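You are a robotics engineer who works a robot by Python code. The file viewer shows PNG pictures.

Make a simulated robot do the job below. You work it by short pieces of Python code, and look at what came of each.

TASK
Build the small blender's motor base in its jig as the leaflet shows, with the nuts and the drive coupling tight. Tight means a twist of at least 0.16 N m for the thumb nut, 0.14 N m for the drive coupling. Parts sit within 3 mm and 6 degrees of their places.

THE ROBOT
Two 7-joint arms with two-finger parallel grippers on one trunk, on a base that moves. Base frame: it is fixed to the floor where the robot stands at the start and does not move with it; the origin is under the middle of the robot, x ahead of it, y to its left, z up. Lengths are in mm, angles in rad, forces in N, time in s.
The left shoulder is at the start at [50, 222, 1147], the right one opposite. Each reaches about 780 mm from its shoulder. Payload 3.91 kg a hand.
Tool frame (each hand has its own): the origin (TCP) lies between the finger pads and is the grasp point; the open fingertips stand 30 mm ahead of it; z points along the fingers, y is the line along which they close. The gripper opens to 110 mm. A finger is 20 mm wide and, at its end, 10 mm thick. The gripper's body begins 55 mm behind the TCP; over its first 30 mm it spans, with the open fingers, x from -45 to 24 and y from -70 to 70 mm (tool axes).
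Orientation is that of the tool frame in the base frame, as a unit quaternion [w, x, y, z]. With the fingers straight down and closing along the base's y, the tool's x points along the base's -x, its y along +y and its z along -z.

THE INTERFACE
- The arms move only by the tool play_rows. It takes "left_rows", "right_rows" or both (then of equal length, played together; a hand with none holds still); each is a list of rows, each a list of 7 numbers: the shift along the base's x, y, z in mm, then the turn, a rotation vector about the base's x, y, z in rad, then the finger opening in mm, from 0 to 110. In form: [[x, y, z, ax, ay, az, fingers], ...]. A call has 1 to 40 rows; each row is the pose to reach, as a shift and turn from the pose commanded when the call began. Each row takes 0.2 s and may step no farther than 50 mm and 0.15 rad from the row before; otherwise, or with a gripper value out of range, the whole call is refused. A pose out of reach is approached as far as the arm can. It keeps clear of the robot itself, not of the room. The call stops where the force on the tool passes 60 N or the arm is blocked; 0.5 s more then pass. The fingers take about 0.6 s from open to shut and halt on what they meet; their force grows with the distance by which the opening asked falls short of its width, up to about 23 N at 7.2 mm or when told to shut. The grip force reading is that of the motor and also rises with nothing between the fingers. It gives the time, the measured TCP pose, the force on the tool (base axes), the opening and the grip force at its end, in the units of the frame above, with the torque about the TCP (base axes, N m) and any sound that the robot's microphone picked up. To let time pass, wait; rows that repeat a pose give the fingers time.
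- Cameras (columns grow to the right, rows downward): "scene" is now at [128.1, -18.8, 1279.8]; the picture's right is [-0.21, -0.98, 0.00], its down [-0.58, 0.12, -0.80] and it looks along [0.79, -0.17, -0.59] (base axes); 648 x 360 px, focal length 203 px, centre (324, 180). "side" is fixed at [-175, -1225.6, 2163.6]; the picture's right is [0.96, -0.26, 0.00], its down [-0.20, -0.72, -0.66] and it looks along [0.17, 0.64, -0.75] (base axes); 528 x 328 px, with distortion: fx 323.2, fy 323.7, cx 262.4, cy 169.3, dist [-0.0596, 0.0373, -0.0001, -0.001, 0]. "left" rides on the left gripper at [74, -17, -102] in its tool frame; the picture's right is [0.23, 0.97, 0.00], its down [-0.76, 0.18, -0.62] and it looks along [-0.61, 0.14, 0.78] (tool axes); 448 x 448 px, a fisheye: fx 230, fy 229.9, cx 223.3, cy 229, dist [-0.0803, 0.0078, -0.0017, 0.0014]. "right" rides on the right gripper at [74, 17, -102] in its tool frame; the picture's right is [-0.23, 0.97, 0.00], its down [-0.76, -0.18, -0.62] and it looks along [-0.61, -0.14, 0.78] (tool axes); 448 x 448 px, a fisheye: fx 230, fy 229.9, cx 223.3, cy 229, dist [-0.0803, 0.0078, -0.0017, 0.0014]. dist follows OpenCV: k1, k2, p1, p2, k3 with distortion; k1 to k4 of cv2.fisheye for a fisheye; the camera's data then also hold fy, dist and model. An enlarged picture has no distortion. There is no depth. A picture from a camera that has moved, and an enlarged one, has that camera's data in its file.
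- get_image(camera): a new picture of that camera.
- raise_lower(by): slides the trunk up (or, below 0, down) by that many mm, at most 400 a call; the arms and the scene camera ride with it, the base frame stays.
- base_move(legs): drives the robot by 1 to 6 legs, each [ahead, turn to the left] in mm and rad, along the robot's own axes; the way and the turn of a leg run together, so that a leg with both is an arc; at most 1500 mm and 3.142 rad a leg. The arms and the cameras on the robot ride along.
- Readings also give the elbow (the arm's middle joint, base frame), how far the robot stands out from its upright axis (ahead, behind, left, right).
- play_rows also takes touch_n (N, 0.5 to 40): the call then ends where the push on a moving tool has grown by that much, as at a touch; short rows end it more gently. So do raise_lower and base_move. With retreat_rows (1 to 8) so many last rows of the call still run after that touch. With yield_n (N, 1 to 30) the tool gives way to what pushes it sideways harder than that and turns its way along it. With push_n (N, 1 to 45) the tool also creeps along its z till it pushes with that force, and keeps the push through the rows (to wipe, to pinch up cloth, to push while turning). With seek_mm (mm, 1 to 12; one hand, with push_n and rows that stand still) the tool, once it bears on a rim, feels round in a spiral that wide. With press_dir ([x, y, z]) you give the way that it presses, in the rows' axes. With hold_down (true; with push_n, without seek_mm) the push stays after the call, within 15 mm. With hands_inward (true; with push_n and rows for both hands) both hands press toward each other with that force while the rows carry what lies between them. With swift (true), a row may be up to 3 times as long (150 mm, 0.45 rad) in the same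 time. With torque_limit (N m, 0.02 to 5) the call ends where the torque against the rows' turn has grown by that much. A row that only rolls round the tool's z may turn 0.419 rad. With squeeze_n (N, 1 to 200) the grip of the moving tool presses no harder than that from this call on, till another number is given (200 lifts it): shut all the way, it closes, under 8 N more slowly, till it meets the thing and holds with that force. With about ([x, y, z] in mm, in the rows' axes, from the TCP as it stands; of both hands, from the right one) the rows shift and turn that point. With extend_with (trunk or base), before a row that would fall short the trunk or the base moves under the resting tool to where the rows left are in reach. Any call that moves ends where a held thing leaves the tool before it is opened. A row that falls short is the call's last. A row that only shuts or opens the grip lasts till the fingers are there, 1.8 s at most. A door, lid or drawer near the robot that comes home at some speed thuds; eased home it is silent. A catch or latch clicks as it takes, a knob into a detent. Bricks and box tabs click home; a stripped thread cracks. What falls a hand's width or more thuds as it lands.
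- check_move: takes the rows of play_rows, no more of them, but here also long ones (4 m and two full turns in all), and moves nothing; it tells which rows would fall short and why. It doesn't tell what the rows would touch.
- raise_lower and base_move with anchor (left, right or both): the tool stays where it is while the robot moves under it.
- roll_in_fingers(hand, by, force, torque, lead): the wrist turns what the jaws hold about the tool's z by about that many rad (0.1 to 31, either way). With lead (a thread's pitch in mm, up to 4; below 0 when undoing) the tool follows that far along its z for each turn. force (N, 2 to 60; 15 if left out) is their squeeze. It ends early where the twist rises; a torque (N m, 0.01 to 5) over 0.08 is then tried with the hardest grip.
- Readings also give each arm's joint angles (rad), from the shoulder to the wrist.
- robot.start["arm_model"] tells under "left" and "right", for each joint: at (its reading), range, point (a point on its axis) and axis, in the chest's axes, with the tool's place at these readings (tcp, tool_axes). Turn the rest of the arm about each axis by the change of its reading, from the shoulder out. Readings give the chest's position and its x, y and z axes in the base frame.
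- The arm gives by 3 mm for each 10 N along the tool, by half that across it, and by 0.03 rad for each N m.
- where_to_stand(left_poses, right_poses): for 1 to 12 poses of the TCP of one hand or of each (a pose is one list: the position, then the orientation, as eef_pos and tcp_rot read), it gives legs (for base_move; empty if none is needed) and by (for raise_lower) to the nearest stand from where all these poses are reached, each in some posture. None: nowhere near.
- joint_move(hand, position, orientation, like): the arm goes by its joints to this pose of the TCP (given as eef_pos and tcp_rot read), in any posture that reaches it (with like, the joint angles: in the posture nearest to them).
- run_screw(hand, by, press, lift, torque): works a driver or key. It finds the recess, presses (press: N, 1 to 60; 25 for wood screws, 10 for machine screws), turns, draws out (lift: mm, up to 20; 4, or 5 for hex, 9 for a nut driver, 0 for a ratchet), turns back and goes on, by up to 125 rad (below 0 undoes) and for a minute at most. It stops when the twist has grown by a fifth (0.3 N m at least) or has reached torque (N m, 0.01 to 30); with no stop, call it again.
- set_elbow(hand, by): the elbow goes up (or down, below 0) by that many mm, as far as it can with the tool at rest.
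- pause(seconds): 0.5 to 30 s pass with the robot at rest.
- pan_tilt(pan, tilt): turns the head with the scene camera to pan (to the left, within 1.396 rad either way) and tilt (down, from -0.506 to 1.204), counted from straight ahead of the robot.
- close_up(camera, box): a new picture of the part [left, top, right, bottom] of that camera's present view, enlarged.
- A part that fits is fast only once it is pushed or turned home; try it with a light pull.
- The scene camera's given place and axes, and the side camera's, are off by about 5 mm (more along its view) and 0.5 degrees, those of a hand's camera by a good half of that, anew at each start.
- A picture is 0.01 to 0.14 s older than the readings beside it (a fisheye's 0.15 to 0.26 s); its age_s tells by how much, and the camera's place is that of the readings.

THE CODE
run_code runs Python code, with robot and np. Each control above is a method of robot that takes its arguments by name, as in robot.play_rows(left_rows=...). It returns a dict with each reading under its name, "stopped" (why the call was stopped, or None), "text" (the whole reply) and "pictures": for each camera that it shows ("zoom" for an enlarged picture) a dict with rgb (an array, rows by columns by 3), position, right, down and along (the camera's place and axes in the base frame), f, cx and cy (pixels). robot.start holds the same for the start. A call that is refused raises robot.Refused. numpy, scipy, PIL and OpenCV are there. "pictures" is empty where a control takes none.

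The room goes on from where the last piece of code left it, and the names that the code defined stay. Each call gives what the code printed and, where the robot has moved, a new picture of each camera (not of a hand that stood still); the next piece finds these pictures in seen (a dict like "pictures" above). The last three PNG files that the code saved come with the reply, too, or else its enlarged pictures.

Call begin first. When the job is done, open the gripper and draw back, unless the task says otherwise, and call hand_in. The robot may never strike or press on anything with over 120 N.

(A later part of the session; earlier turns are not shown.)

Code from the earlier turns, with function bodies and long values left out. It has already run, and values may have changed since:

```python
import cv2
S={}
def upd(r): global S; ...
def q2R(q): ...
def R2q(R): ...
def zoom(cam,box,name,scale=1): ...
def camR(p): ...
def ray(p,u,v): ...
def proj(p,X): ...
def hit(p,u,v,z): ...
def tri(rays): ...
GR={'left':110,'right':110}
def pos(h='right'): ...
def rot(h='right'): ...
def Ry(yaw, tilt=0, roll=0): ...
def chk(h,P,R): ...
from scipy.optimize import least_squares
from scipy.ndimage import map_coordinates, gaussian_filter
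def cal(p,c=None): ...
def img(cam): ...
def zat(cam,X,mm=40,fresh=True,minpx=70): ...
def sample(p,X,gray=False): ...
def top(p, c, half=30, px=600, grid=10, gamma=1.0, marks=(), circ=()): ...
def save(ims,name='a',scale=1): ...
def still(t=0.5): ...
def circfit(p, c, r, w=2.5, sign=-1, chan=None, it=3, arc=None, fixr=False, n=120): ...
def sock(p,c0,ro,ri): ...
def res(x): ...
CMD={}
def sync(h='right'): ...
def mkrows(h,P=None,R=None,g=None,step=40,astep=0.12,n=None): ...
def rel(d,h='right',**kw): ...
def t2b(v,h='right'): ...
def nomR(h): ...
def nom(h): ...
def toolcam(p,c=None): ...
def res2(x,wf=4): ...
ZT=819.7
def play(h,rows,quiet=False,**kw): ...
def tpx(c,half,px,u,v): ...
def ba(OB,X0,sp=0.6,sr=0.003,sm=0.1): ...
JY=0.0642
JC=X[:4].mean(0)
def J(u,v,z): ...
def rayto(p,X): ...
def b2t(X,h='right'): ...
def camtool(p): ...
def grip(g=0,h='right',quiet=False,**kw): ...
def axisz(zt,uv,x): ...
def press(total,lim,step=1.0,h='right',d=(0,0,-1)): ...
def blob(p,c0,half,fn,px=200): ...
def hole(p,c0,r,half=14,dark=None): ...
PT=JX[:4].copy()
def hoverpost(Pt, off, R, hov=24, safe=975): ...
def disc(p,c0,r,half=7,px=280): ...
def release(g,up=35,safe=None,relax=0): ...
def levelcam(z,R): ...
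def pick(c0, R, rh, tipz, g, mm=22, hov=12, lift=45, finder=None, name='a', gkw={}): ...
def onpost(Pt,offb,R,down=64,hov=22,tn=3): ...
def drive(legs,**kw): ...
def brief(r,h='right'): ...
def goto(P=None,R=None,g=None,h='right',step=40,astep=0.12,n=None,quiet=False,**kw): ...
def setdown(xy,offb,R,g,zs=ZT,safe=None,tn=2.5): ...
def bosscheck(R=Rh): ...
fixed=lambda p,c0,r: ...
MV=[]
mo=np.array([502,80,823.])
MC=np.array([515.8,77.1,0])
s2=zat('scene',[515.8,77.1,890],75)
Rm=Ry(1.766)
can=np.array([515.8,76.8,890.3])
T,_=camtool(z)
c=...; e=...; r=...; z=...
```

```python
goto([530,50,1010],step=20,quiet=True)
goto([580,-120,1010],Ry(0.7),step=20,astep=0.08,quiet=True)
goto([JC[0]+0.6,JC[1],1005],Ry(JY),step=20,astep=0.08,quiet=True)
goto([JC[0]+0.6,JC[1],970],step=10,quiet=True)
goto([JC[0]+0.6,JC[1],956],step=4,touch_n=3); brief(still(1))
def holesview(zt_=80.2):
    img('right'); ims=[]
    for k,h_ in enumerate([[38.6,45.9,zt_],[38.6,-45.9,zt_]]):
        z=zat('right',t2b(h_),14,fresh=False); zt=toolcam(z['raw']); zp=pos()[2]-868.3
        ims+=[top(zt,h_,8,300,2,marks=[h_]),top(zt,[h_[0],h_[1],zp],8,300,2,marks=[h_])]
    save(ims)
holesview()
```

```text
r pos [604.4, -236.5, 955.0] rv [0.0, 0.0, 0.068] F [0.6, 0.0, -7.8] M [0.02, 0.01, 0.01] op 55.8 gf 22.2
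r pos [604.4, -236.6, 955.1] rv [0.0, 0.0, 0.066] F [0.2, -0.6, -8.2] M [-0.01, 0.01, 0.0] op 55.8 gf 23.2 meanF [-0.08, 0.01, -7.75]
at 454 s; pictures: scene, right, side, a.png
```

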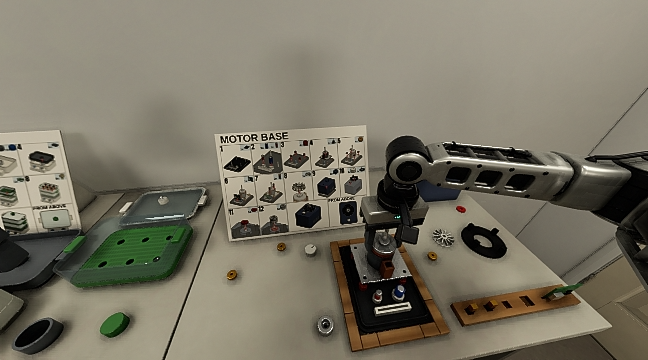

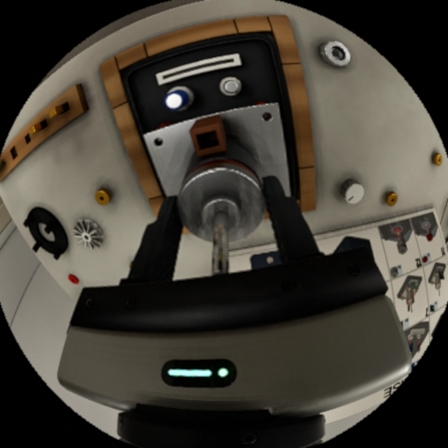

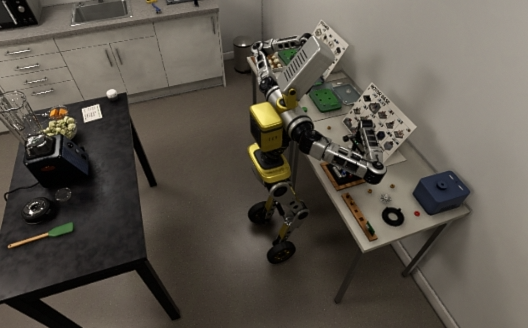

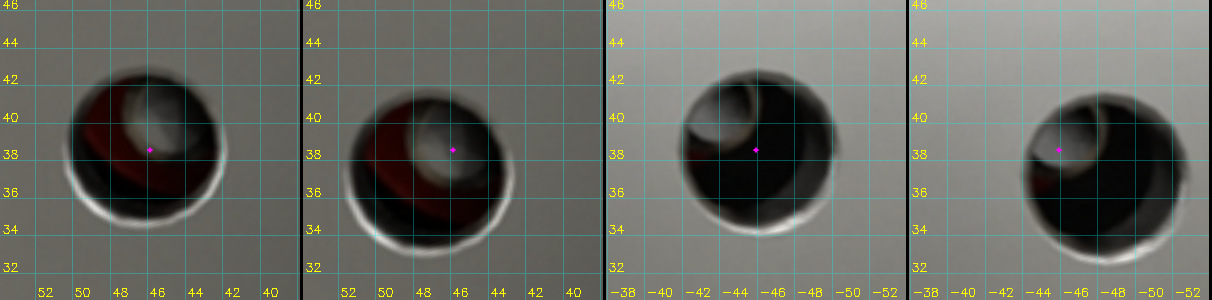

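```python
rel([-0.9,-0.2,0],n=2,quiet=True)
r=rel([0,0,-28],step=1.2,touch_n=4); brief(still())
holesview()
```

```text
r pos [604.5, -236.6, 933.7] rv [0.0, 0.0, 0.068] F [0.2, -0.6, -7.9] M [0.03, -0.01, -0.01] op 55.8 gf 23.7 stopped in row 22 (right hand): the force on the tool changed by as much as was asked
r pos [604.1, -236.7, 933.6] rv [-0.002, -0.002, 0.066] F [1.0, 0.7, -5.8] M [-0.01, -0.05, -0.06] op 55.8 gf 23.1 meanF [0.43, 0.13, -7.05]
at 460 s; pictures: scene, right, side, a.png
```

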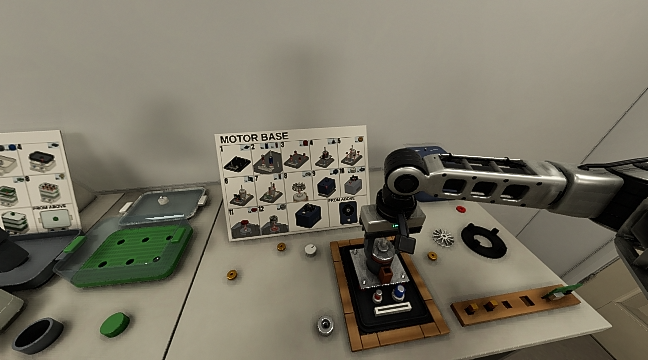

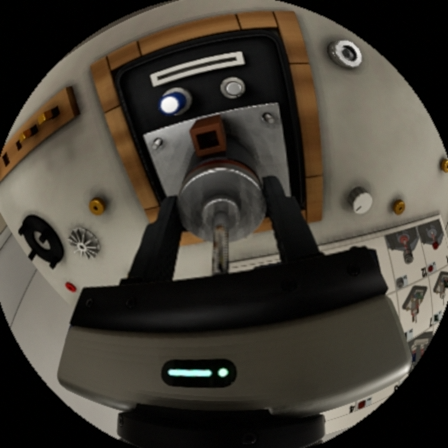

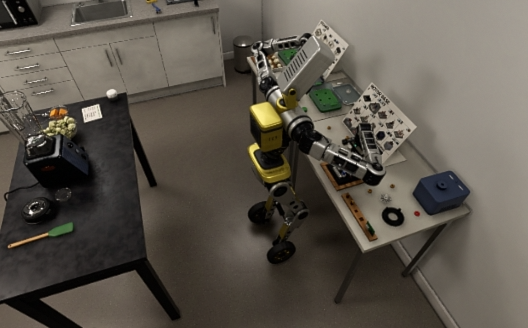

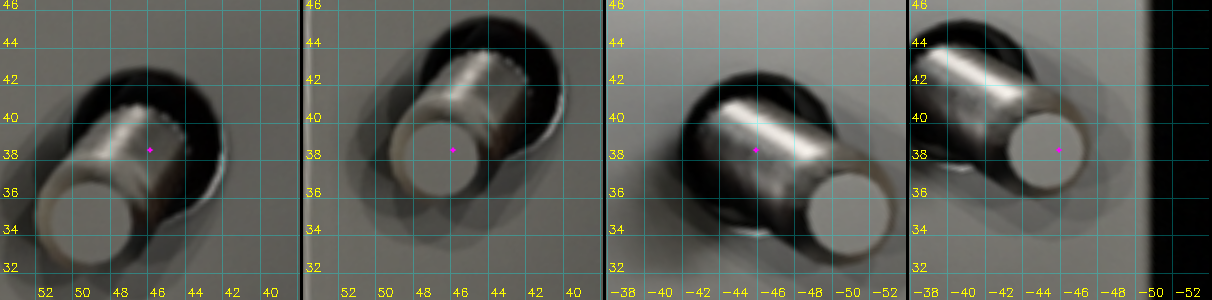

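```python
r=press(6,2)
release(72,100,1060)
goto([600,-150,1120],Ry(1.45),g=30,quiet=True); goto([620,-130,1200],Ry(1.45),quiet=True); still()
def side(p,ax,const,half=110,px=660,zc=-60,h='right'):
    t=(np.arange(px)+.5-px/2)*2*half/px; X=np.zeros((px,px,3)); X[...,ax]=t[None,:]+ (20 if ax==0 else 0); X[...,1-ax]=const; X[...,2]=zc+t[:,None]
    im=np.ascontiguousarray((255*(sample(p,rot(h).apply(X.reshape(-1,3)).reshape(px,px,3)+pos(h))/255).clip(0,1)**.55).astype(np.uint8)); s=px/2/half; ov=im.copy()
    for v in range(-200,200,10):
        u=int(px/2+(v-(20 if ax==0 else 0))*s); w=int(px/2+(v-zc)*s)
        cv2.line(ov,(u,0),(u,px),(0,255,255),1); cv2.line(ov,(0,w),(px,w),(0,255,255),1)
        if v%20==0:
            for q in(im,ov): cv2.putText(q,str(v),(u+1,px-4),0,.35,(255,255,0),1); cv2.putText(q,str(v),(1,w-1),0,.35,(255,255,0),1)
    return cv2.addWeighted(ov,.2,im,.8,0)
z=zat('scene',t2b([20,0,-60]),115); a=side(z,0,17)
goto(R=Ry(-0.12),quiet=True); still()
z=zat('scene',t2b([0,0,-60]),115); b=side(z,1,0)
print(b2t(z['position']))
save([a,b])
```

```text
[ 604.1 -236.7  933.6] [ 1.17  0.32 -6.42] 55.8
[ 604.1 -236.5  933.5] [ 1.78 -2.29 -3.32] 55.8
[ 604.2 -236.4  933.4] [ 2.1  -2.44 -1.65] 55.8
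[ 604.3 -236.4  933.4] [ 1.76 -2.9   0.72] 55.8
[ 604.3 -236.4  933.4] [ 1.76 -3.13  3.36] 55.8
[ 276.08   11.2  -110.51]
at 476 s; pictures: scene, right, side, a.png
```

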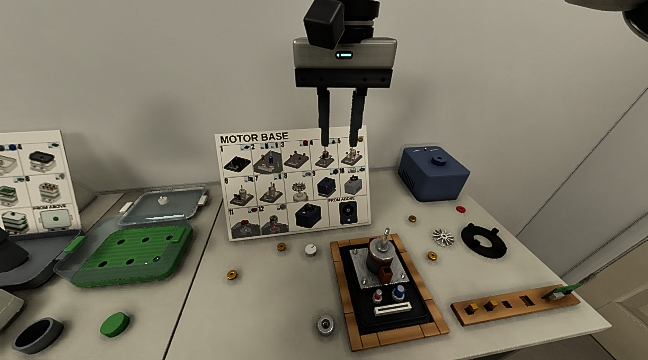

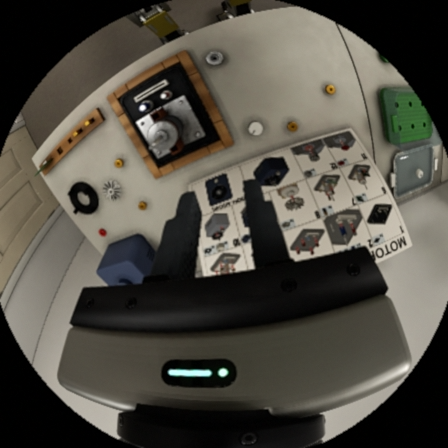

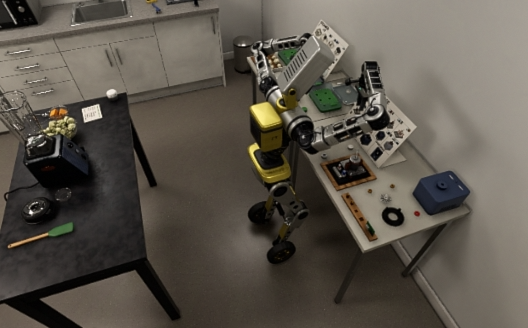

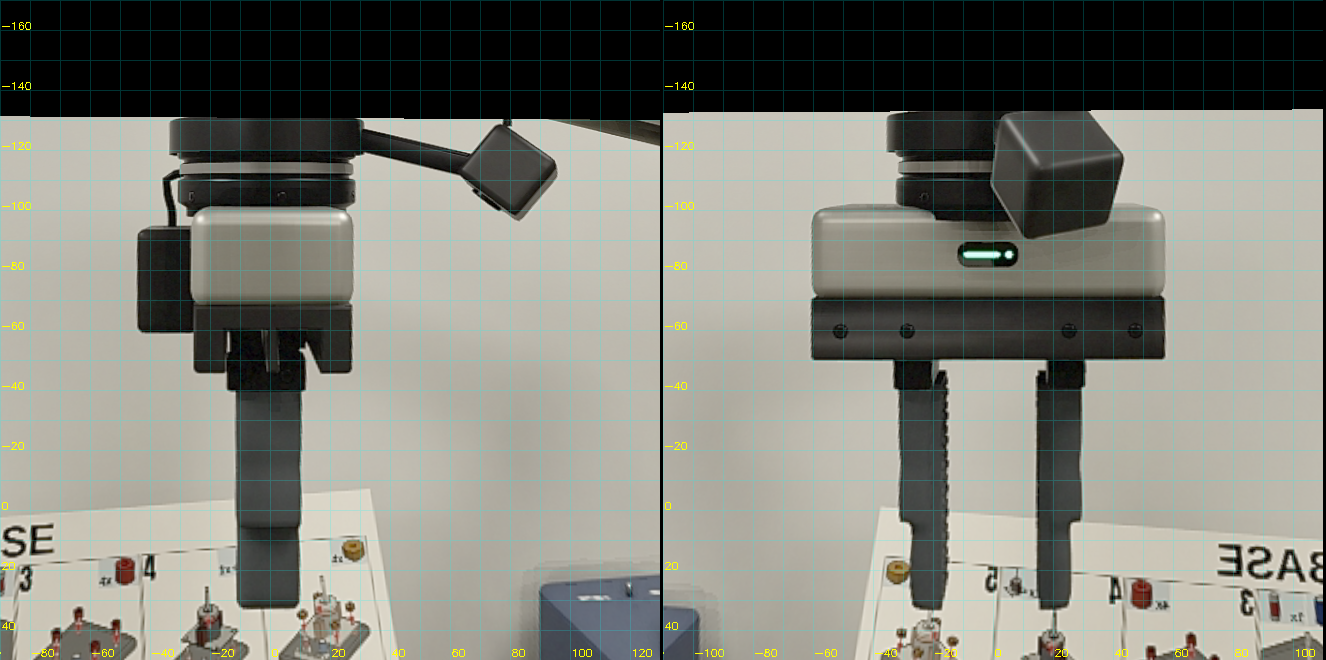

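```python
goto(R=Ry(1.4),quiet=True); r=goto(R=Ry(3.02),quiet=True); print([l for l in r['text'].split('\n') if 'allow' in l]); still()
z=zat('scene',t2b([0,0,-60]),115); b=side(z,1,-45)
print(b2t(z['position']))
save([b])
goto(R=Ry(1.4),quiet=True); goto([620,-235,1080],Ry(0.9),quiet=True)
r=goto([620,-235,1060],quiet=True);print([l for l in r['text'].split('\n') if 'allow' in l],S['right_joint angles'])
```

```text
["right joints allow a turn about the tool's z of: [5.236, -1.396]"]
[-277.36  -10.36 -107.45]
["right joints allow a turn about the tool's z of: [2.793, -3.316]"] [2.187, 0.894, -2.042, 2.049, 1.913, -1.424, 0.271]
at 488 s; pictures: scene, right, side, a.png
```

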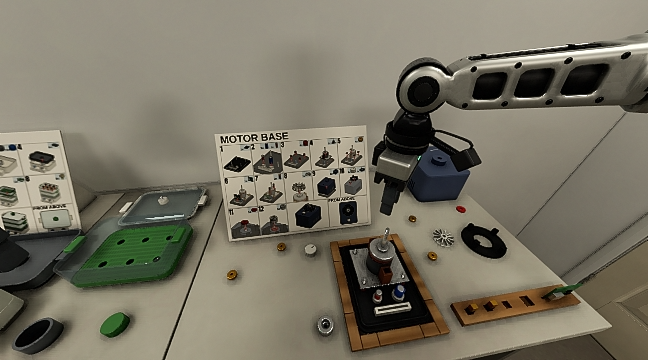

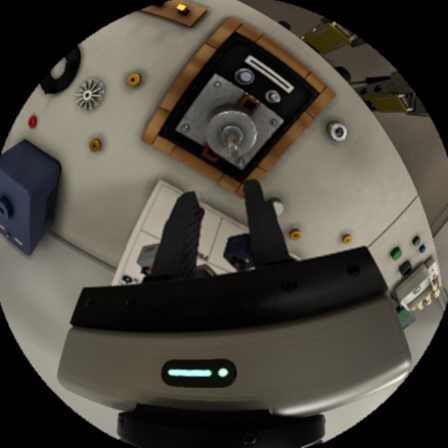

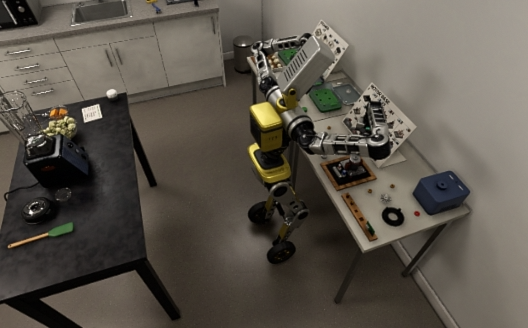

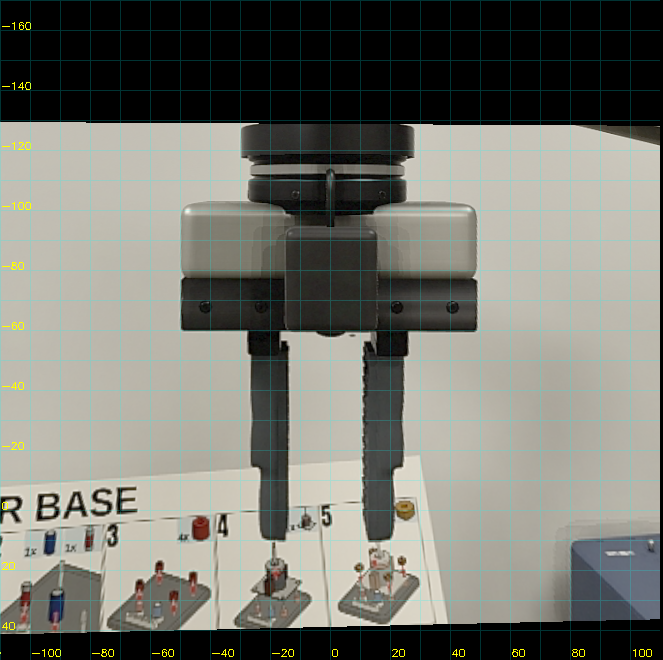

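```python
def gon(p,c0,ap=11.0,N=12,w=2.5):
    c=np.array(c0,float); away=np.arctan2(*(c-p['position'])[[1,0]]); a=away+np.linspace(-1.45,1.45,140)
    for it in range(2):
        t=ap+np.arange(-w,w,0.05); X=np.zeros((len(a),len(t),3)); X[...,0]=c[0]+np.cos(a)[:,None]*t; X[...,1]=c[1]+np.sin(a)[:,None]*t; X[...,2]=c[2]
        v=sample(p,X); v=v[...,2]/(v[...,0]+8); g=gaussian_filter(v,(0.5,2),order=(0,1),mode='nearest'); j=g[:,3:-3].argmax(1)+3; E=X[np.arange(len(a)),j,:2]
        def f(x):
            d=E-x[:2]; th=(np.arctan2(d[:,1],d[:,0])-x[2]+np.pi/N)%(2*np.pi/N)-np.pi/N; return np.hypot(*d.T)*np.cos(th)-x[3]
        s=min((least_squares(f,[c[0],c[1],t0,ap],loss='cauchy',f_scale=0.08) for t0 in np.arange(4)*np.pi/2/N),key=lambda s:s.cost)
        c[:2]=s.x[:2]; w=1.2
    return c,s.x[2]%(2*np.pi/N),s.x[3],np.median(np.abs(s.fun))
def nutlook(c0,yaw):
    goto([c0[0]+40*np.cos(yaw),c0[1]+40*np.sin(yaw),920],Ry(yaw),g=34,quiet=True); still()
    z=zat('right',c0,22); a=blob(z,c0,18,lambda t:t[...,0]>1.8*t[...,2]+6); c,th,ap,e=gon(z,a); h=hole(z,c,3.3,half=8)
    print('nut',c,np.degrees(th).round(1),round(ap,2),round(e,2),h[0],round(h[1],2)); return z,c,th
goto([640,-400,1060],Ry(JY),quiet=True)
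z,c,th=nutlook([640,-403,832.3],JY)
save([z,top(z,c,15,448,5,circ=[(*c[:2],11)],marks=[c+11*np.array([np.cos(th+k*np.pi/6),np.sin(th+k*np.pi/6),0]) for k in range(12)])])
```

```text
nut [ 629.43 -394.56  832.3 ] 20.8 11.44 0.08 [ 629.86 -394.68  832.3 ] 3.48
at 492 s; pictures: scene, right, side, a.png
```

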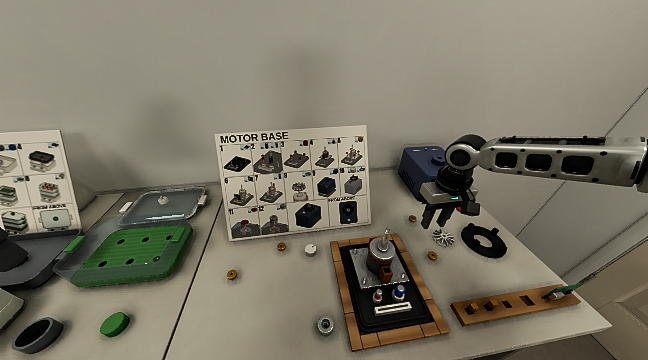

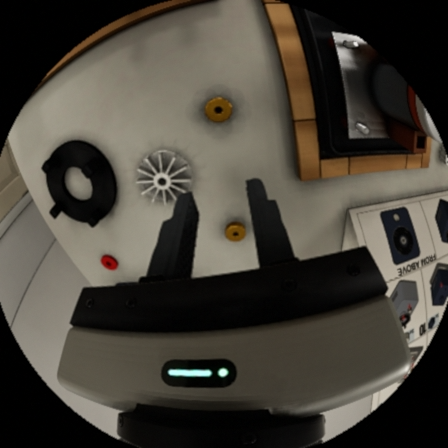

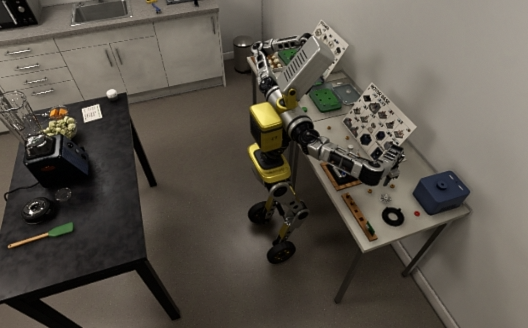

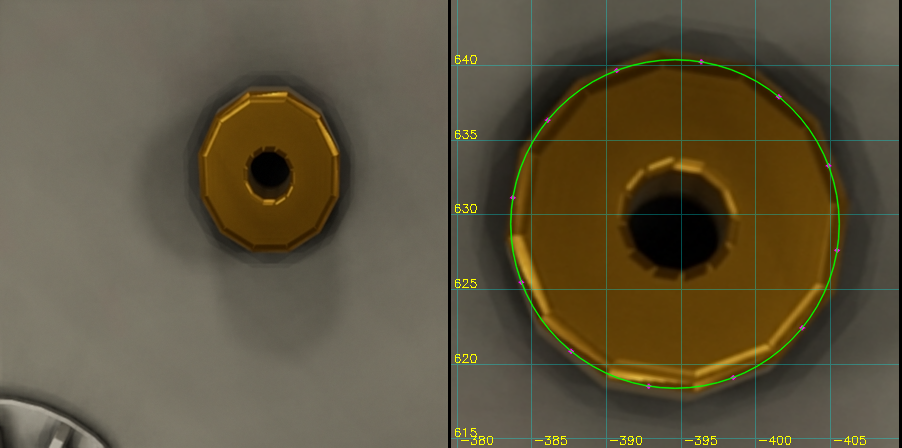

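```python
def nutfind(p,c0,r): return hole(p,c0,r,half=7)
Rn=Ry(np.radians(-9.2))
c2,r2=pick([629.7,-394.6,832.3],Rn,3.45,ZT+2.5,32,mm=20,finder=nutfind)
```

```text
seen [ 629.31 -396.56  832.3 ] 3.32 0.04 tool [ 630.58 -395.1   874.63]
r pos [628.3, -395.3, 851.1] rv [-0.002, 0.0, -0.156] F [0.2, -0.3, -0.3] M [-0.01, 0.01, -0.02] op 32.7 gf 0.0
r pos [628.4, -395.2, 851.3] rv [-0.002, 0.0, -0.156] F [-0.1, -0.7, 0.6] M [-0.02, -0.01, 0.0] op 22.0 gf 23.1 meanF [-0.01, -0.01, 0.47]
r pos [628.8, -394.9, 896.8] rv [-0.002, 0.0, -0.156] F [0.3, 0.2, 0.2] M [0.0, 0.01, -0.02] op 22.0 gf 23.1 meanF [0.31, -0.09, -0.3]
expected [  0.45  -0.68 -19.45] found [  0.29  -0.19 -19.45] 3.307 0.05
at 498 s; pictures: scene, right, side, a.png
```

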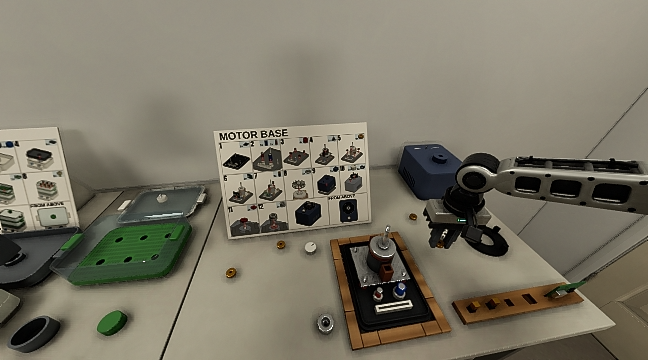

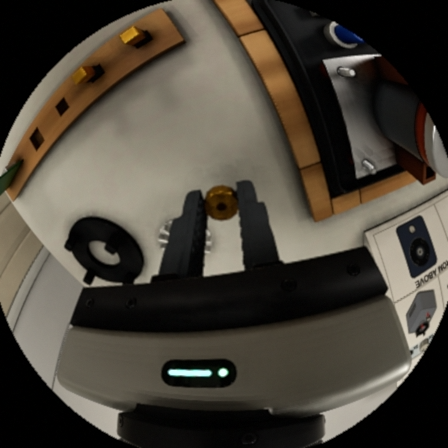

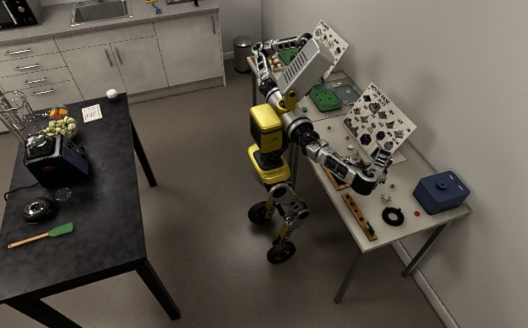

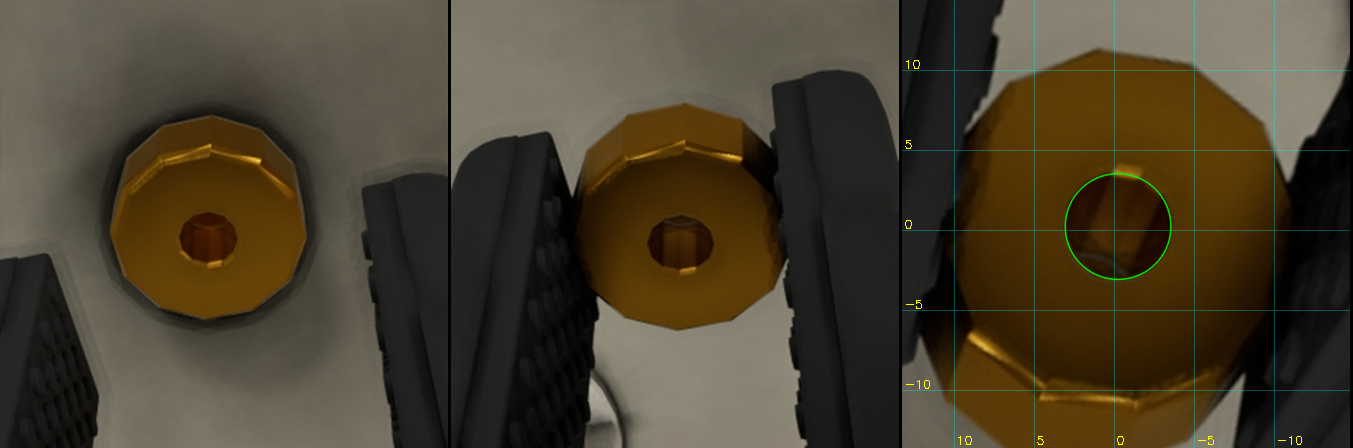

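```python
def nutover(k,offb,Rpick,yaw):
    off=Rpick.inv().apply(offb); R=Ry(yaw)
    goto([*CMD['right'][0][:2],1040],quiet=True)
    goto([PT[k][0],PT[k][1],1040],R,quiet=True)
    goto([PT[k][0],PT[k][1],940],step=12,touch_n=4,quiet=True)
    z,B=hoverpost(PT[k],off,R,hov=25,safe=900)
    c,r,e=disc(z,PT[k],2.0); d=c-B; print('tip',c,round(e,2),'part',B)
    im=top(z,PT[k],10,300,2,circ=[(*c[:2],r)],marks=[B])
    return z,c,B,d,im
YC={3:np.radians(54.1),0:np.radians(-46.7),1:np.radians(54.1),2:np.radians(133.3)}
offn=np.array([0.4,-0.2,-32.0])
z,c,B,d,im=nutover(3,offn,Rn,YC[3])
save([z,im,zat('scene',[590,-260,930],90)])
```

```text
tip [ 568.61 -283.57  868.3 ] 0.59 part [ 568.37 -284.3   894.38]
at 508 s; pictures: scene, right, side, a.png
```

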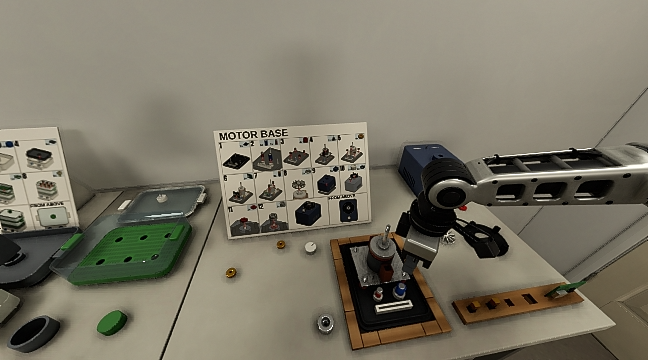

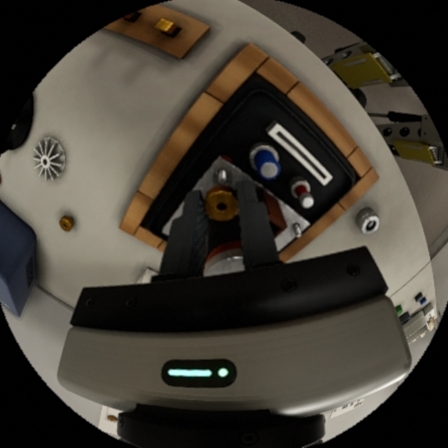

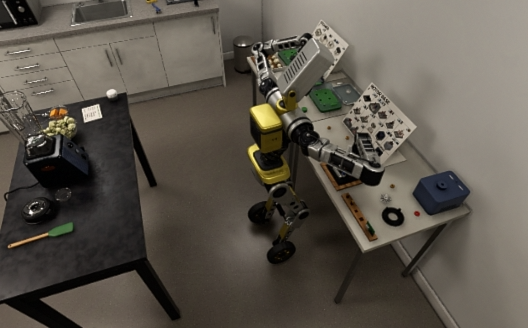

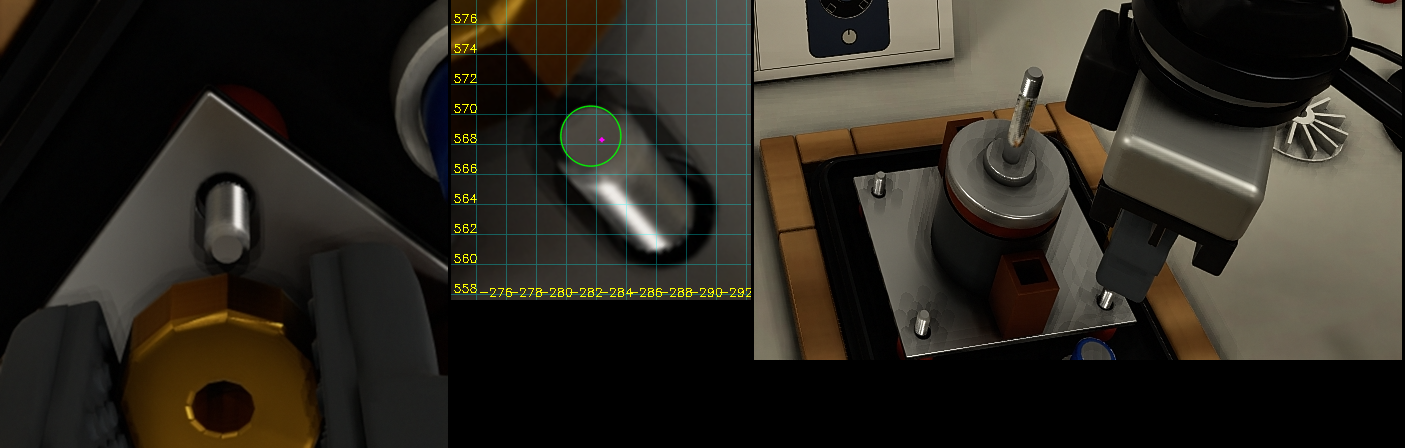

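```python
rel([d[0],d[1],d[2]+4],step=5,quiet=True)
r=rel([0,0,-20],step=1,touch_n=3); print('underside',pos()[2]-32)
r=press(4,4)
save([zat('right',t2b([0,0,25]),20)])
```

```text
r pos [567.6, -285.1, 888.9] rv [0.004, -0.002, 0.941] F [0.1, -0.2, 0.8] M [0.0, -0.01, 0.0] op 22.0 gf 22.9 stopped in row 16 (right hand): the force on the tool changed by as much as was asked
underside 856.9
[ 567.6 -285.1  888.9] [-0.11 -0.52  0.43] 22.0
[ 567.6 -285.1  888.9] [ 0.   -0.36  2.46] 22.0
[ 567.6 -285.1  888.9] [-0.29 -1.11  5.5 ] 22.0
at 515 s; pictures: scene, right, side, a.png
```

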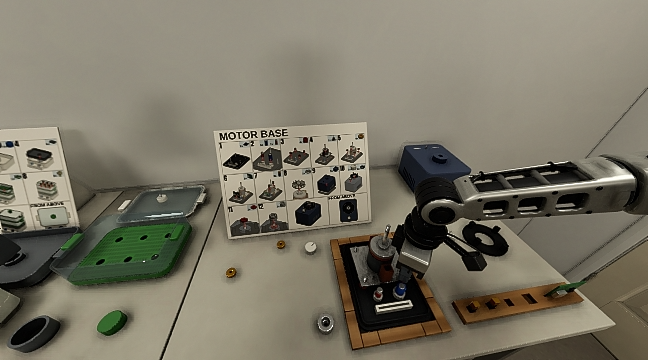

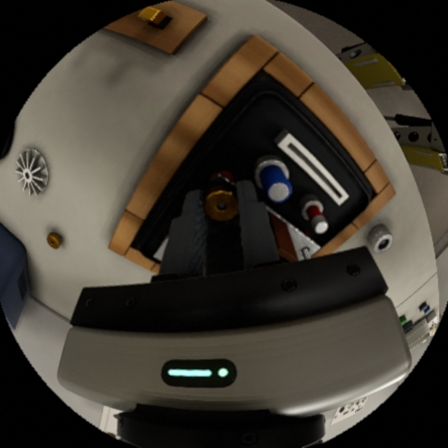

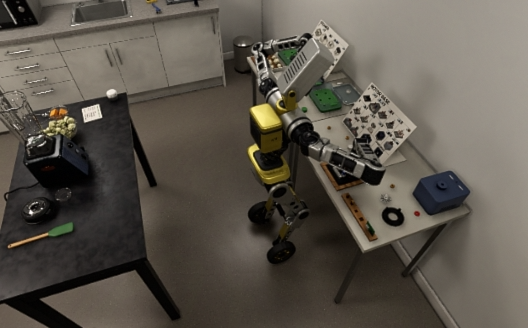

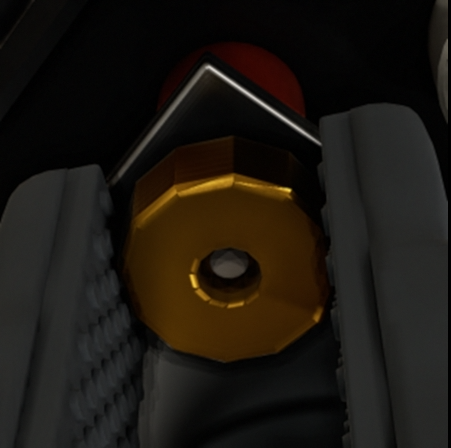

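```python
def yawof(R=None):
    R=R or CMD['right'][1]; v=R.apply([-1,0,0]); return np.arctan2(v[1],v[0])
def wrap(a): return (a+np.pi)%(2*np.pi)-np.pi
def turn(a,dz=0,g=None,rs=0.1,dxy=(0,0),quiet=True,**kw):
    n=int(np.ceil(abs(a)/rs-1e-6)); g=GR['right'] if g is None else g
    rows=[[dxy[0]*i/n,dxy[1]*i/n,dz*i/n,0,0,a*i/n,g] for i in range(1,n+1)]
    return play('right',rows,quiet,**kw)
def meas(n=1):
    M=[];F=[]
    for i in range(n):
        r=still(); M.append(r['right_moment']); F.append(r['right_mean force'])
    return np.mean(F,0),np.mean(M,0)
print(CMD['right'][0])
rel([0,0,0.7],quiet=True)
r=turn(-np.radians(45),-0.13,torque_limit=0.1,quiet=False); print(meas(2))
save([zat('right',t2b([0,0,25]),20),zat('scene',[590,-260,930],90)])
```

```text
[ 567.6 -285.1  885.9]
r pos [567.5, -284.9, 888.8] rv [0.0, -0.002, 0.162] F [-0.7, -0.4, 5.3] M [0.03, 0.04, 0.0] op 22.0 gf 22.8
(array([-0.15, -0.99,  5.04]), array([0.02, 0.01, 0.03]))
at 518 s; pictures: scene, right, side, a.png
```

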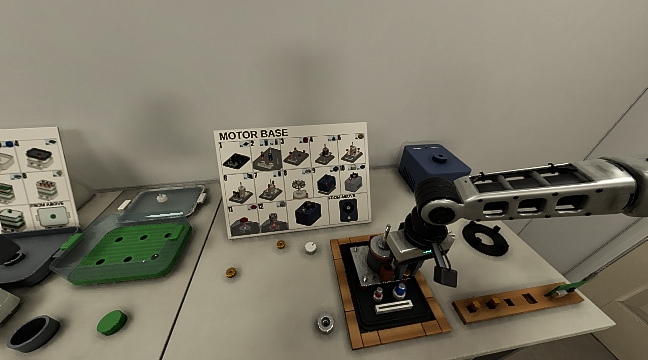

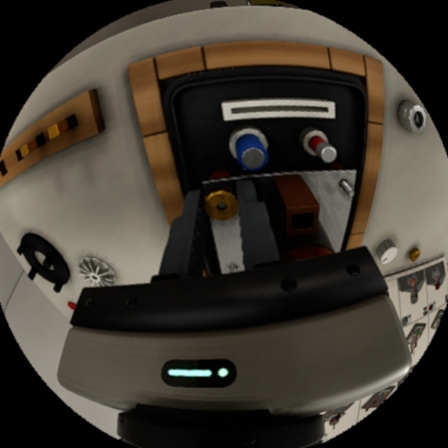

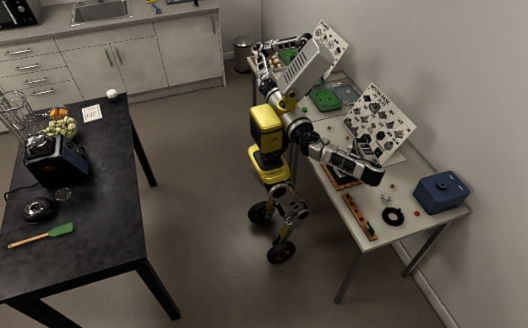

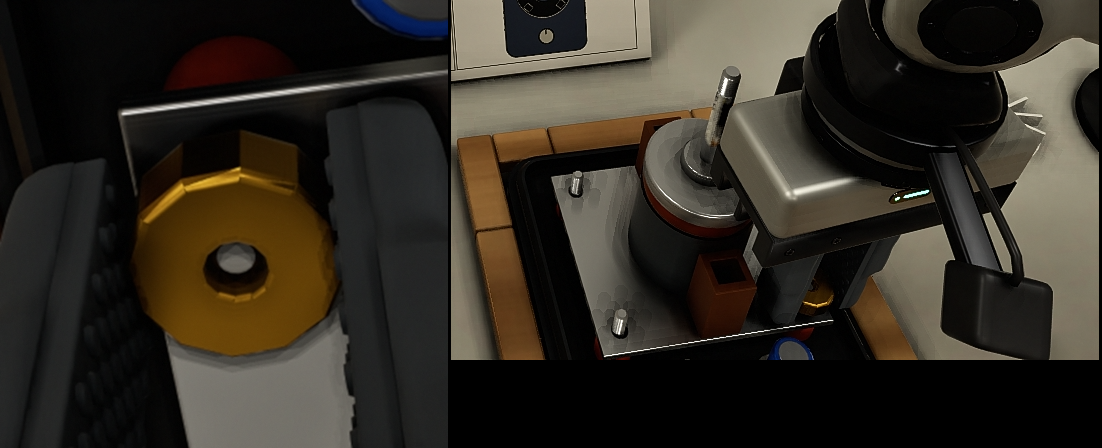

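```python
GO=26.5
def regrip(back,dz=0,dxy=(0,0),go=None):
    go=go or GO
    grip(go,quiet=True)
    r=turn(back,dz,g=go,rs=0.2,dxy=dxy)
    if r['stopped']: raise Exception('stopped')
    play('right',[[0,0,0,0,0,0,go]],quiet=True)
    return grip(0,quiet=True)
def stroke(yc,half=np.radians(45),pitch=1.0,lim=0.09,rs=0.1,push=0):
    F,M=meas(); 
    adj=np.clip(F[:2]*0.1,-0.4,0.4)
    back=np.round(wrap(yc+half-yawof())/(np.pi/6))*np.pi/6
    dz=np.clip(F[2]*0.3,-1,1.5)
    r=regrip(back,dz,adj); F0=np.array(r['right_mean force'])
    a=-min(back+0.3,max(0.3,wrap(yawof()-(yc-half))))
    a=-np.floor(-a/(np.pi/6)+0.1)*np.pi/6
    y0=yawof(rot())
    if push: rel([0,0,-push],quiet=True)
    r=turn(a,a/2/np.pi*pitch,rs=rs,torque_limit=lim)
    F1,M1=meas()
    print('turned',round(np.degrees(wrap(yawof(rot())-y0))),'pos',pos(),'op',S['right_opening'],'F0',F0,'F',F1,'M',M1, 'STOP' if r['stopped'] else '')
    return r
for i in range(4):
    r=stroke(YC[3],push=0.7)
    if r['stopped']: break
save([zat('right',t2b([0,0,25]),20)])
```

```text
turned -91 pos [ 566.9 -283.9  887.9] op 21.9 F0 [ 0.37  0.31 -0.09] F [ 2.63 -0.06  0.1 ] M [-0.03 -0.05  0.02] 
turned -90 pos [ 568.8 -284.   888. ] op 21.8 F0 [0.   0.02 0.18] F [-0.2  -1.15  3.2 ] M [0.03 0.04 0.05] 
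turned -90 pos [ 567.5 -285.   888.3] op 22.0 F0 [ 0.42  0.06 -0.04] F [-0.02 -0.21  3.19] M [0.03 0.02 0.01] 
turned -90 pos [ 566.3 -284.5  888.1] op 22.0 F0 [ 0.56 -0.12 -0.24] F [-2.54  0.81  0.24] M [-0.01 -0.03  0.02]
at 554 s; pictures: scene, side, a.png
```

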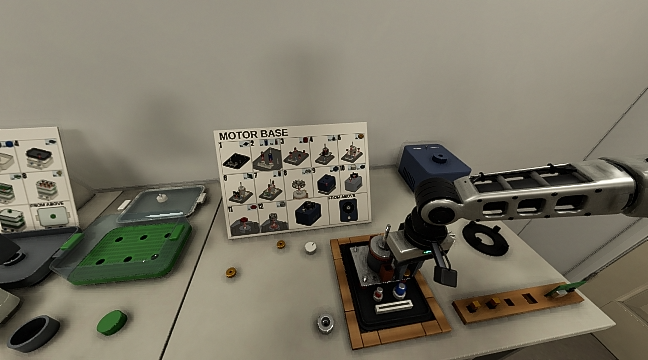

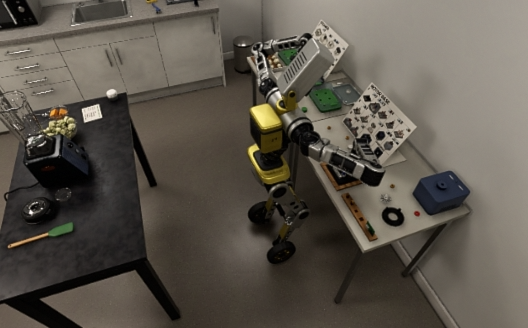

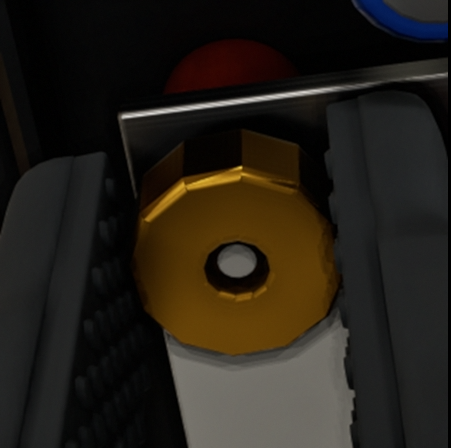

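```python
for i in range(14):
    r=stroke(YC[3])
    if r['stopped']: break
save([zat('right',t2b([0,0,25]),20)])
```

```text
turned -90 pos [ 567.4 -284.8  886.7] op 22.0 F0 [0.52 0.15 0.06] F [-0.22 -0.12  0.15] M [ 0.02  0.01 -0.03] 
turned -90 pos [ 567.4 -283.3  887.5] op 22.0 F0 [ 0.38 -0.21  0.04] F [0.3  0.35 0.07] M [ 0.    0.   -0.01] 
turned -90 pos [ 568.  -283.9  885.4] op 22.0 F0 [-0.31 -0.1   0.08] F [-0.1   0.2  -0.17] M [ 0.01 -0.04 -0.02] 
turned -90 pos [ 567.7 -284.   885.3] op 21.9 F0 [0.27 0.   0.02] F [ 0.04 -0.47 -0.02] M [ 0.01  0.02 -0.01] 
turned -90 pos [ 567.9 -283.9  884.9] op 22.0 F0 [ 0.31 -0.19  0.11] F [ 0.3  -0.38  0.44] M [ 0.    0.01 -0.02] 
turned -90 pos [ 567.9 -284.8  887.1] op 21.9 F0 [-0.13 -0.09 -0.06] F [-0.19  0.05 -0.24] M [ 0.01 -0.02 -0.06] 
turned -90 pos [ 567.9 -284.7  886.8] op 21.7 F0 [0.   0.01 0.07] F [-0.27  0.02  0.27] M [-0.02  0.   -0.02] 
turned -90 pos [ 567.6 -284.1  886.5] op 22.1 F0 [-0.62 -0.21  0.27] F [-0.24 -0.12  0.23] M [ 0.    0.   -0.01] 
turned -90 pos [ 567.8 -283.6  884.5] op 22.0 F0 [ 0.33 -0.23  0.31] F [ 0.37 -0.22  0.41] M [ 0.01 -0.02  0.02] 
turned -90 pos [ 568.  -284.2  886. ] op 22.2 F0 [-0.63 -0.03  0.32] F [ 0.23  0.08 -0.07] M [0.01 0.   0.  ] 
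turned -90 pos [ 568.2 -284.4  885.6] op 22.2 F0 [0.13 0.01 0.1 ] F [ 0.53 -0.02  0.01] M [ 0.02  0.03 -0.03] 
r pos [567.8, -284.3, 885.8] rv [0.002, 0.002, 1.082] F [0.3, 0.2, 0.3] M [-0.03, 0.02, -0.05] op 22.0 gf 22.7 stopped in row 7 (right hand): the torque grew by the amount asked; the commanded pose is now the measured one
turned -37 pos [ 567.8 -284.4  885.8] op 22.0 F0 [ 0.04 -0.12  0.31] F [-0.2  -0.22  0.08] M [ 0.    0.01 -0.01] STOP
at 655 s; pictures: scene, right, side, a.png
```

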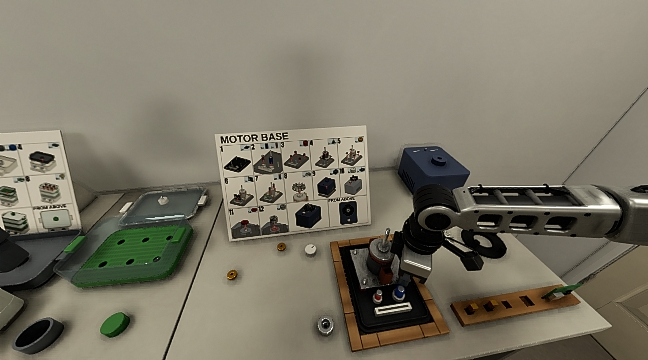

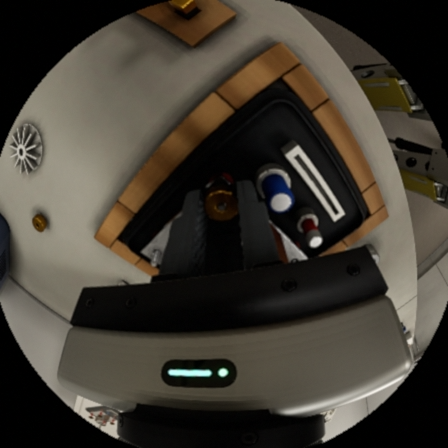

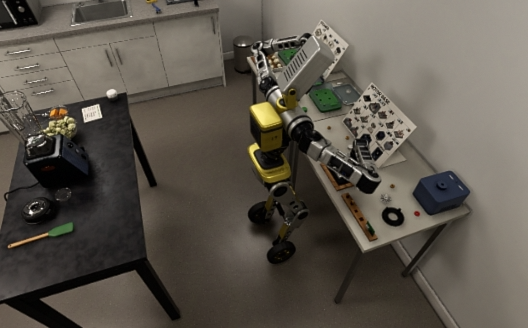

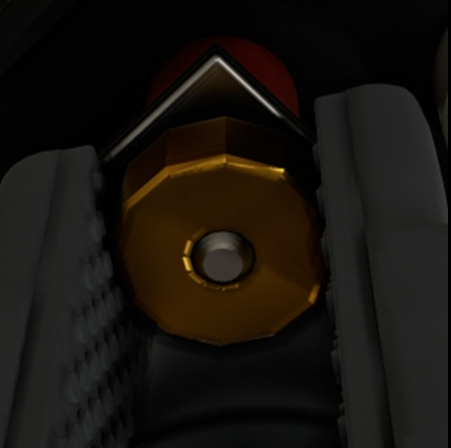

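```python
def tighten(yc,target=0.24,ds=0.03,half=np.radians(48),maxn=25):
    log=[]
    for i in range(maxn):
        if wrap(yawof()-yc)-ds<-half: print('end of stroke'); break
        play('right',[[0,0,0,0,0,-ds,0]]*2,quiet=True)
        F,M=meas(2 if not log or log[-1][1]<0.1 else 4); log.append((yawof(rot()),M[2]))
        print(round(np.degrees(log[-1][0]),1),'Mz',round(M[2],3),'F',F,S['right_opening'])
        if M[2]>=target: break
    return log
log=tighten(YC[3],maxn=12)
```

```text
60.7 Mz 0.04 F [0.06 0.18 0.13] 22.0
58.9 Mz 0.06 F [-0.07 -0.03 -0.2 ] 22.0
57.2 Mz 0.065 F [ 0.11 -0.31  0.06] 22.0
55.4 Mz 0.02 F [-0.04 -0.05  0.15] 22.0
53.9 Mz 0.05 F [ 0.35 -0.1  -0.08] 22.0
52.0 Mz 0.035 F [ 0.09 -0.07 -0.17] 22.0
50.4 Mz 0.055 F [0.03 0.11 0.18] 22.0
48.5 Mz 0.065 F [-0.07 -0.18 -0.01] 22.0
46.9 Mz 0.035 F [-0.21 -0.04  0.17] 22.0
45.2 Mz 0.05 F [ 0.12 -0.07 -0.08] 22.0
43.4 Mz 0.055 F [0.3  0.38 0.23] 22.0
41.7 Mz 0.06 F [-0.01 -0.13  0.2 ] 22.0
at 675 s; pictures: scene, right, side
```

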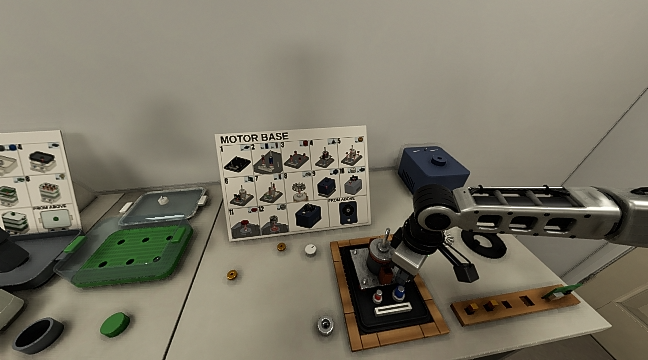

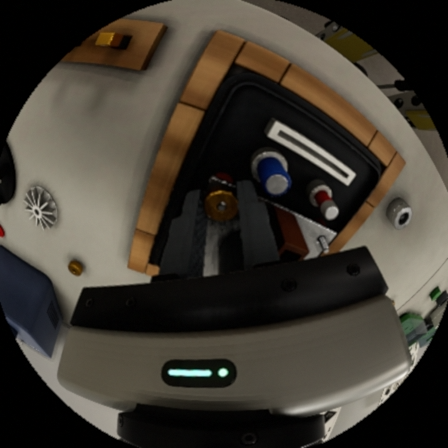

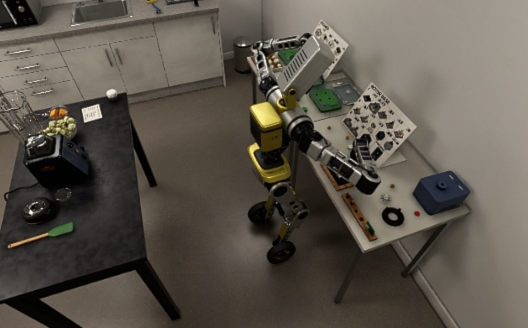

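```python
log=tighten(YC[3],ds=0.08,maxn=12)
save([zat('right',t2b([0,0,25]),20)])
```

```text
37.2 Mz 0.045 F [ 0.11  0.1  -0.29] 22.0
32.6 Mz 0.03 F [-0.21 -0.36  0.1 ] 22.0
28.1 Mz 0.065 F [-0.07 -0.1   0.2 ] 22.0
23.7 Mz 0.055 F [-0.12  0.15  0.23] 22.0
19.0 Mz 0.05 F [ 0.1  -0.08 -0.11] 22.0
14.4 Mz 0.06 F [0.47 0.01 0.01] 21.8
9.8 Mz 0.07 F [0.03 0.05 0.18] 21.7
end of stroke
at 686 s; pictures: scene, right, side, a.png
```

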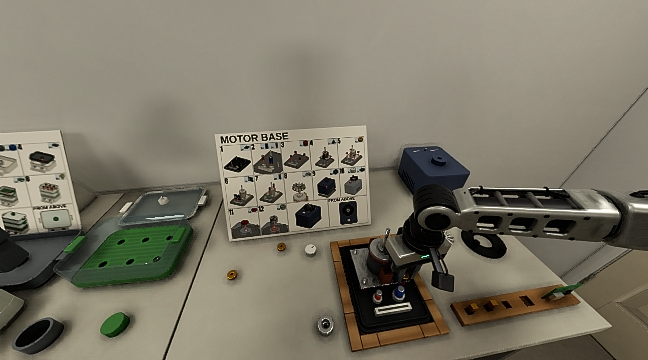

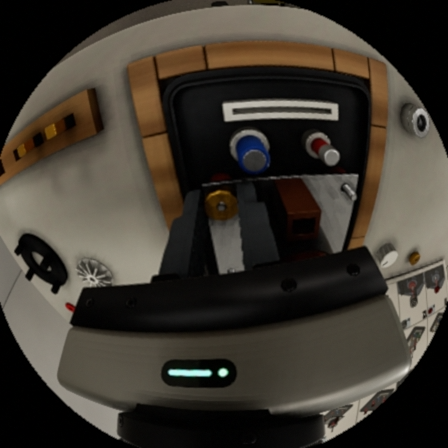

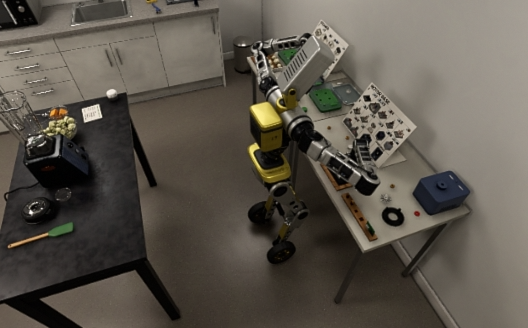

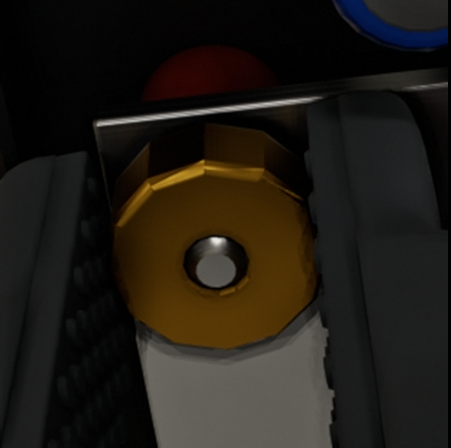

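```python
def nutang(k,zn=865.8,show=None):
    z=zat('right',[*PT[k][:2],zn],18); T,Rc=camtool(z)
    c0=T+Rc.apply([0,0,0]); c0[2]=zn
    c=np.array(c0); away=yawof(Rc); a=away+np.linspace(-0.9,0.9,120); t=np.arange(9,13,0.05)
    X=np.zeros((len(a),len(t),3)); X[...,0]=c[0]+np.cos(a)[:,None]*t; X[...,1]=c[1]+np.sin(a)[:,None]*t; X[...,2]=zn
    v=sample(z,X); v=(v[...,2]+2)/(v[...,0]+2); g=gaussian_filter(v,(0.5,2),order=(0,1),mode='nearest'); j=g[:,3:-3].argmax(1)+3; E=X[np.arange(len(a)),j,:2]
    def f(x):
        d=E-x[:2]; th=(np.arctan2(d[:,1],d[:,0])-x[2]+np.pi/12)%(np.pi/6)-np.pi/12; return np.hypot(*d.T)*np.cos(th)-11.1
    s=min((least_squares(f,[c[0],c[1],t0],loss='cauchy',f_scale=0.05) for t0 in np.arange(6)*np.pi/36),key=lambda s:s.cost)
    th=np.degrees(s.x[2])%30
    if show is not None: show.append(top(z,c0,14,280,0,0.6,marks=[s.x[:2]+11.1*np.array([np.cos(s.x[2]+i*np.pi/6),np.sin(s.x[2]+i*np.pi/6)]) for i in range(12)]))
    return round(th,1),round((th-np.degrees(away)+15)%30-15,1),round(float(np.median(np.abs(s.fun))),3)
ims=[]
th,lag,e=nutang(3,show=ims); print(th,lag,e)
regrip(np.radians(60+lag)); print(nutang(3,show=ims),S['right_opening'])
for i in range(3):
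    r=turn(-0.33,0,rs=0.055,torque_limit=0.2,quiet=False); print(nutang(3,show=ims))
    if r['stopped']: break
save(ims)
```

```text
18.3 8.5 0.025
(np.float64(17.4), np.float64(-0.7), 0.049) 21.2
r pos [567.7, -283.9, 884.3] rv [0.006, 0.0, 1.034] F [-0.6, -0.9, 0.2] M [0.02, 0.0, 0.15] op 21.2 gf 23.2
(np.float64(0.1), np.float64(0.9), 0.047)
r pos [567.6, -283.8, 884.3] rv [0.002, 0.0, 0.707] F [0.1, -3.0, 0.8] M [0.01, 0.0, 0.19] op 21.2 gf 22.7
(np.float64(10.5), np.float64(0.1), 0.045)
r pos [566.8, -284.0, 886.0] rv [-0.002, 0.002, 0.38] F [-0.2, 0.0, 0.4] M [0.05, 0.0, 0.22] op 21.3 gf 22.7
(np.float64(22.2), np.float64(0.5), 0.021)
at 694 s; pictures: scene, right, side, a.png
```

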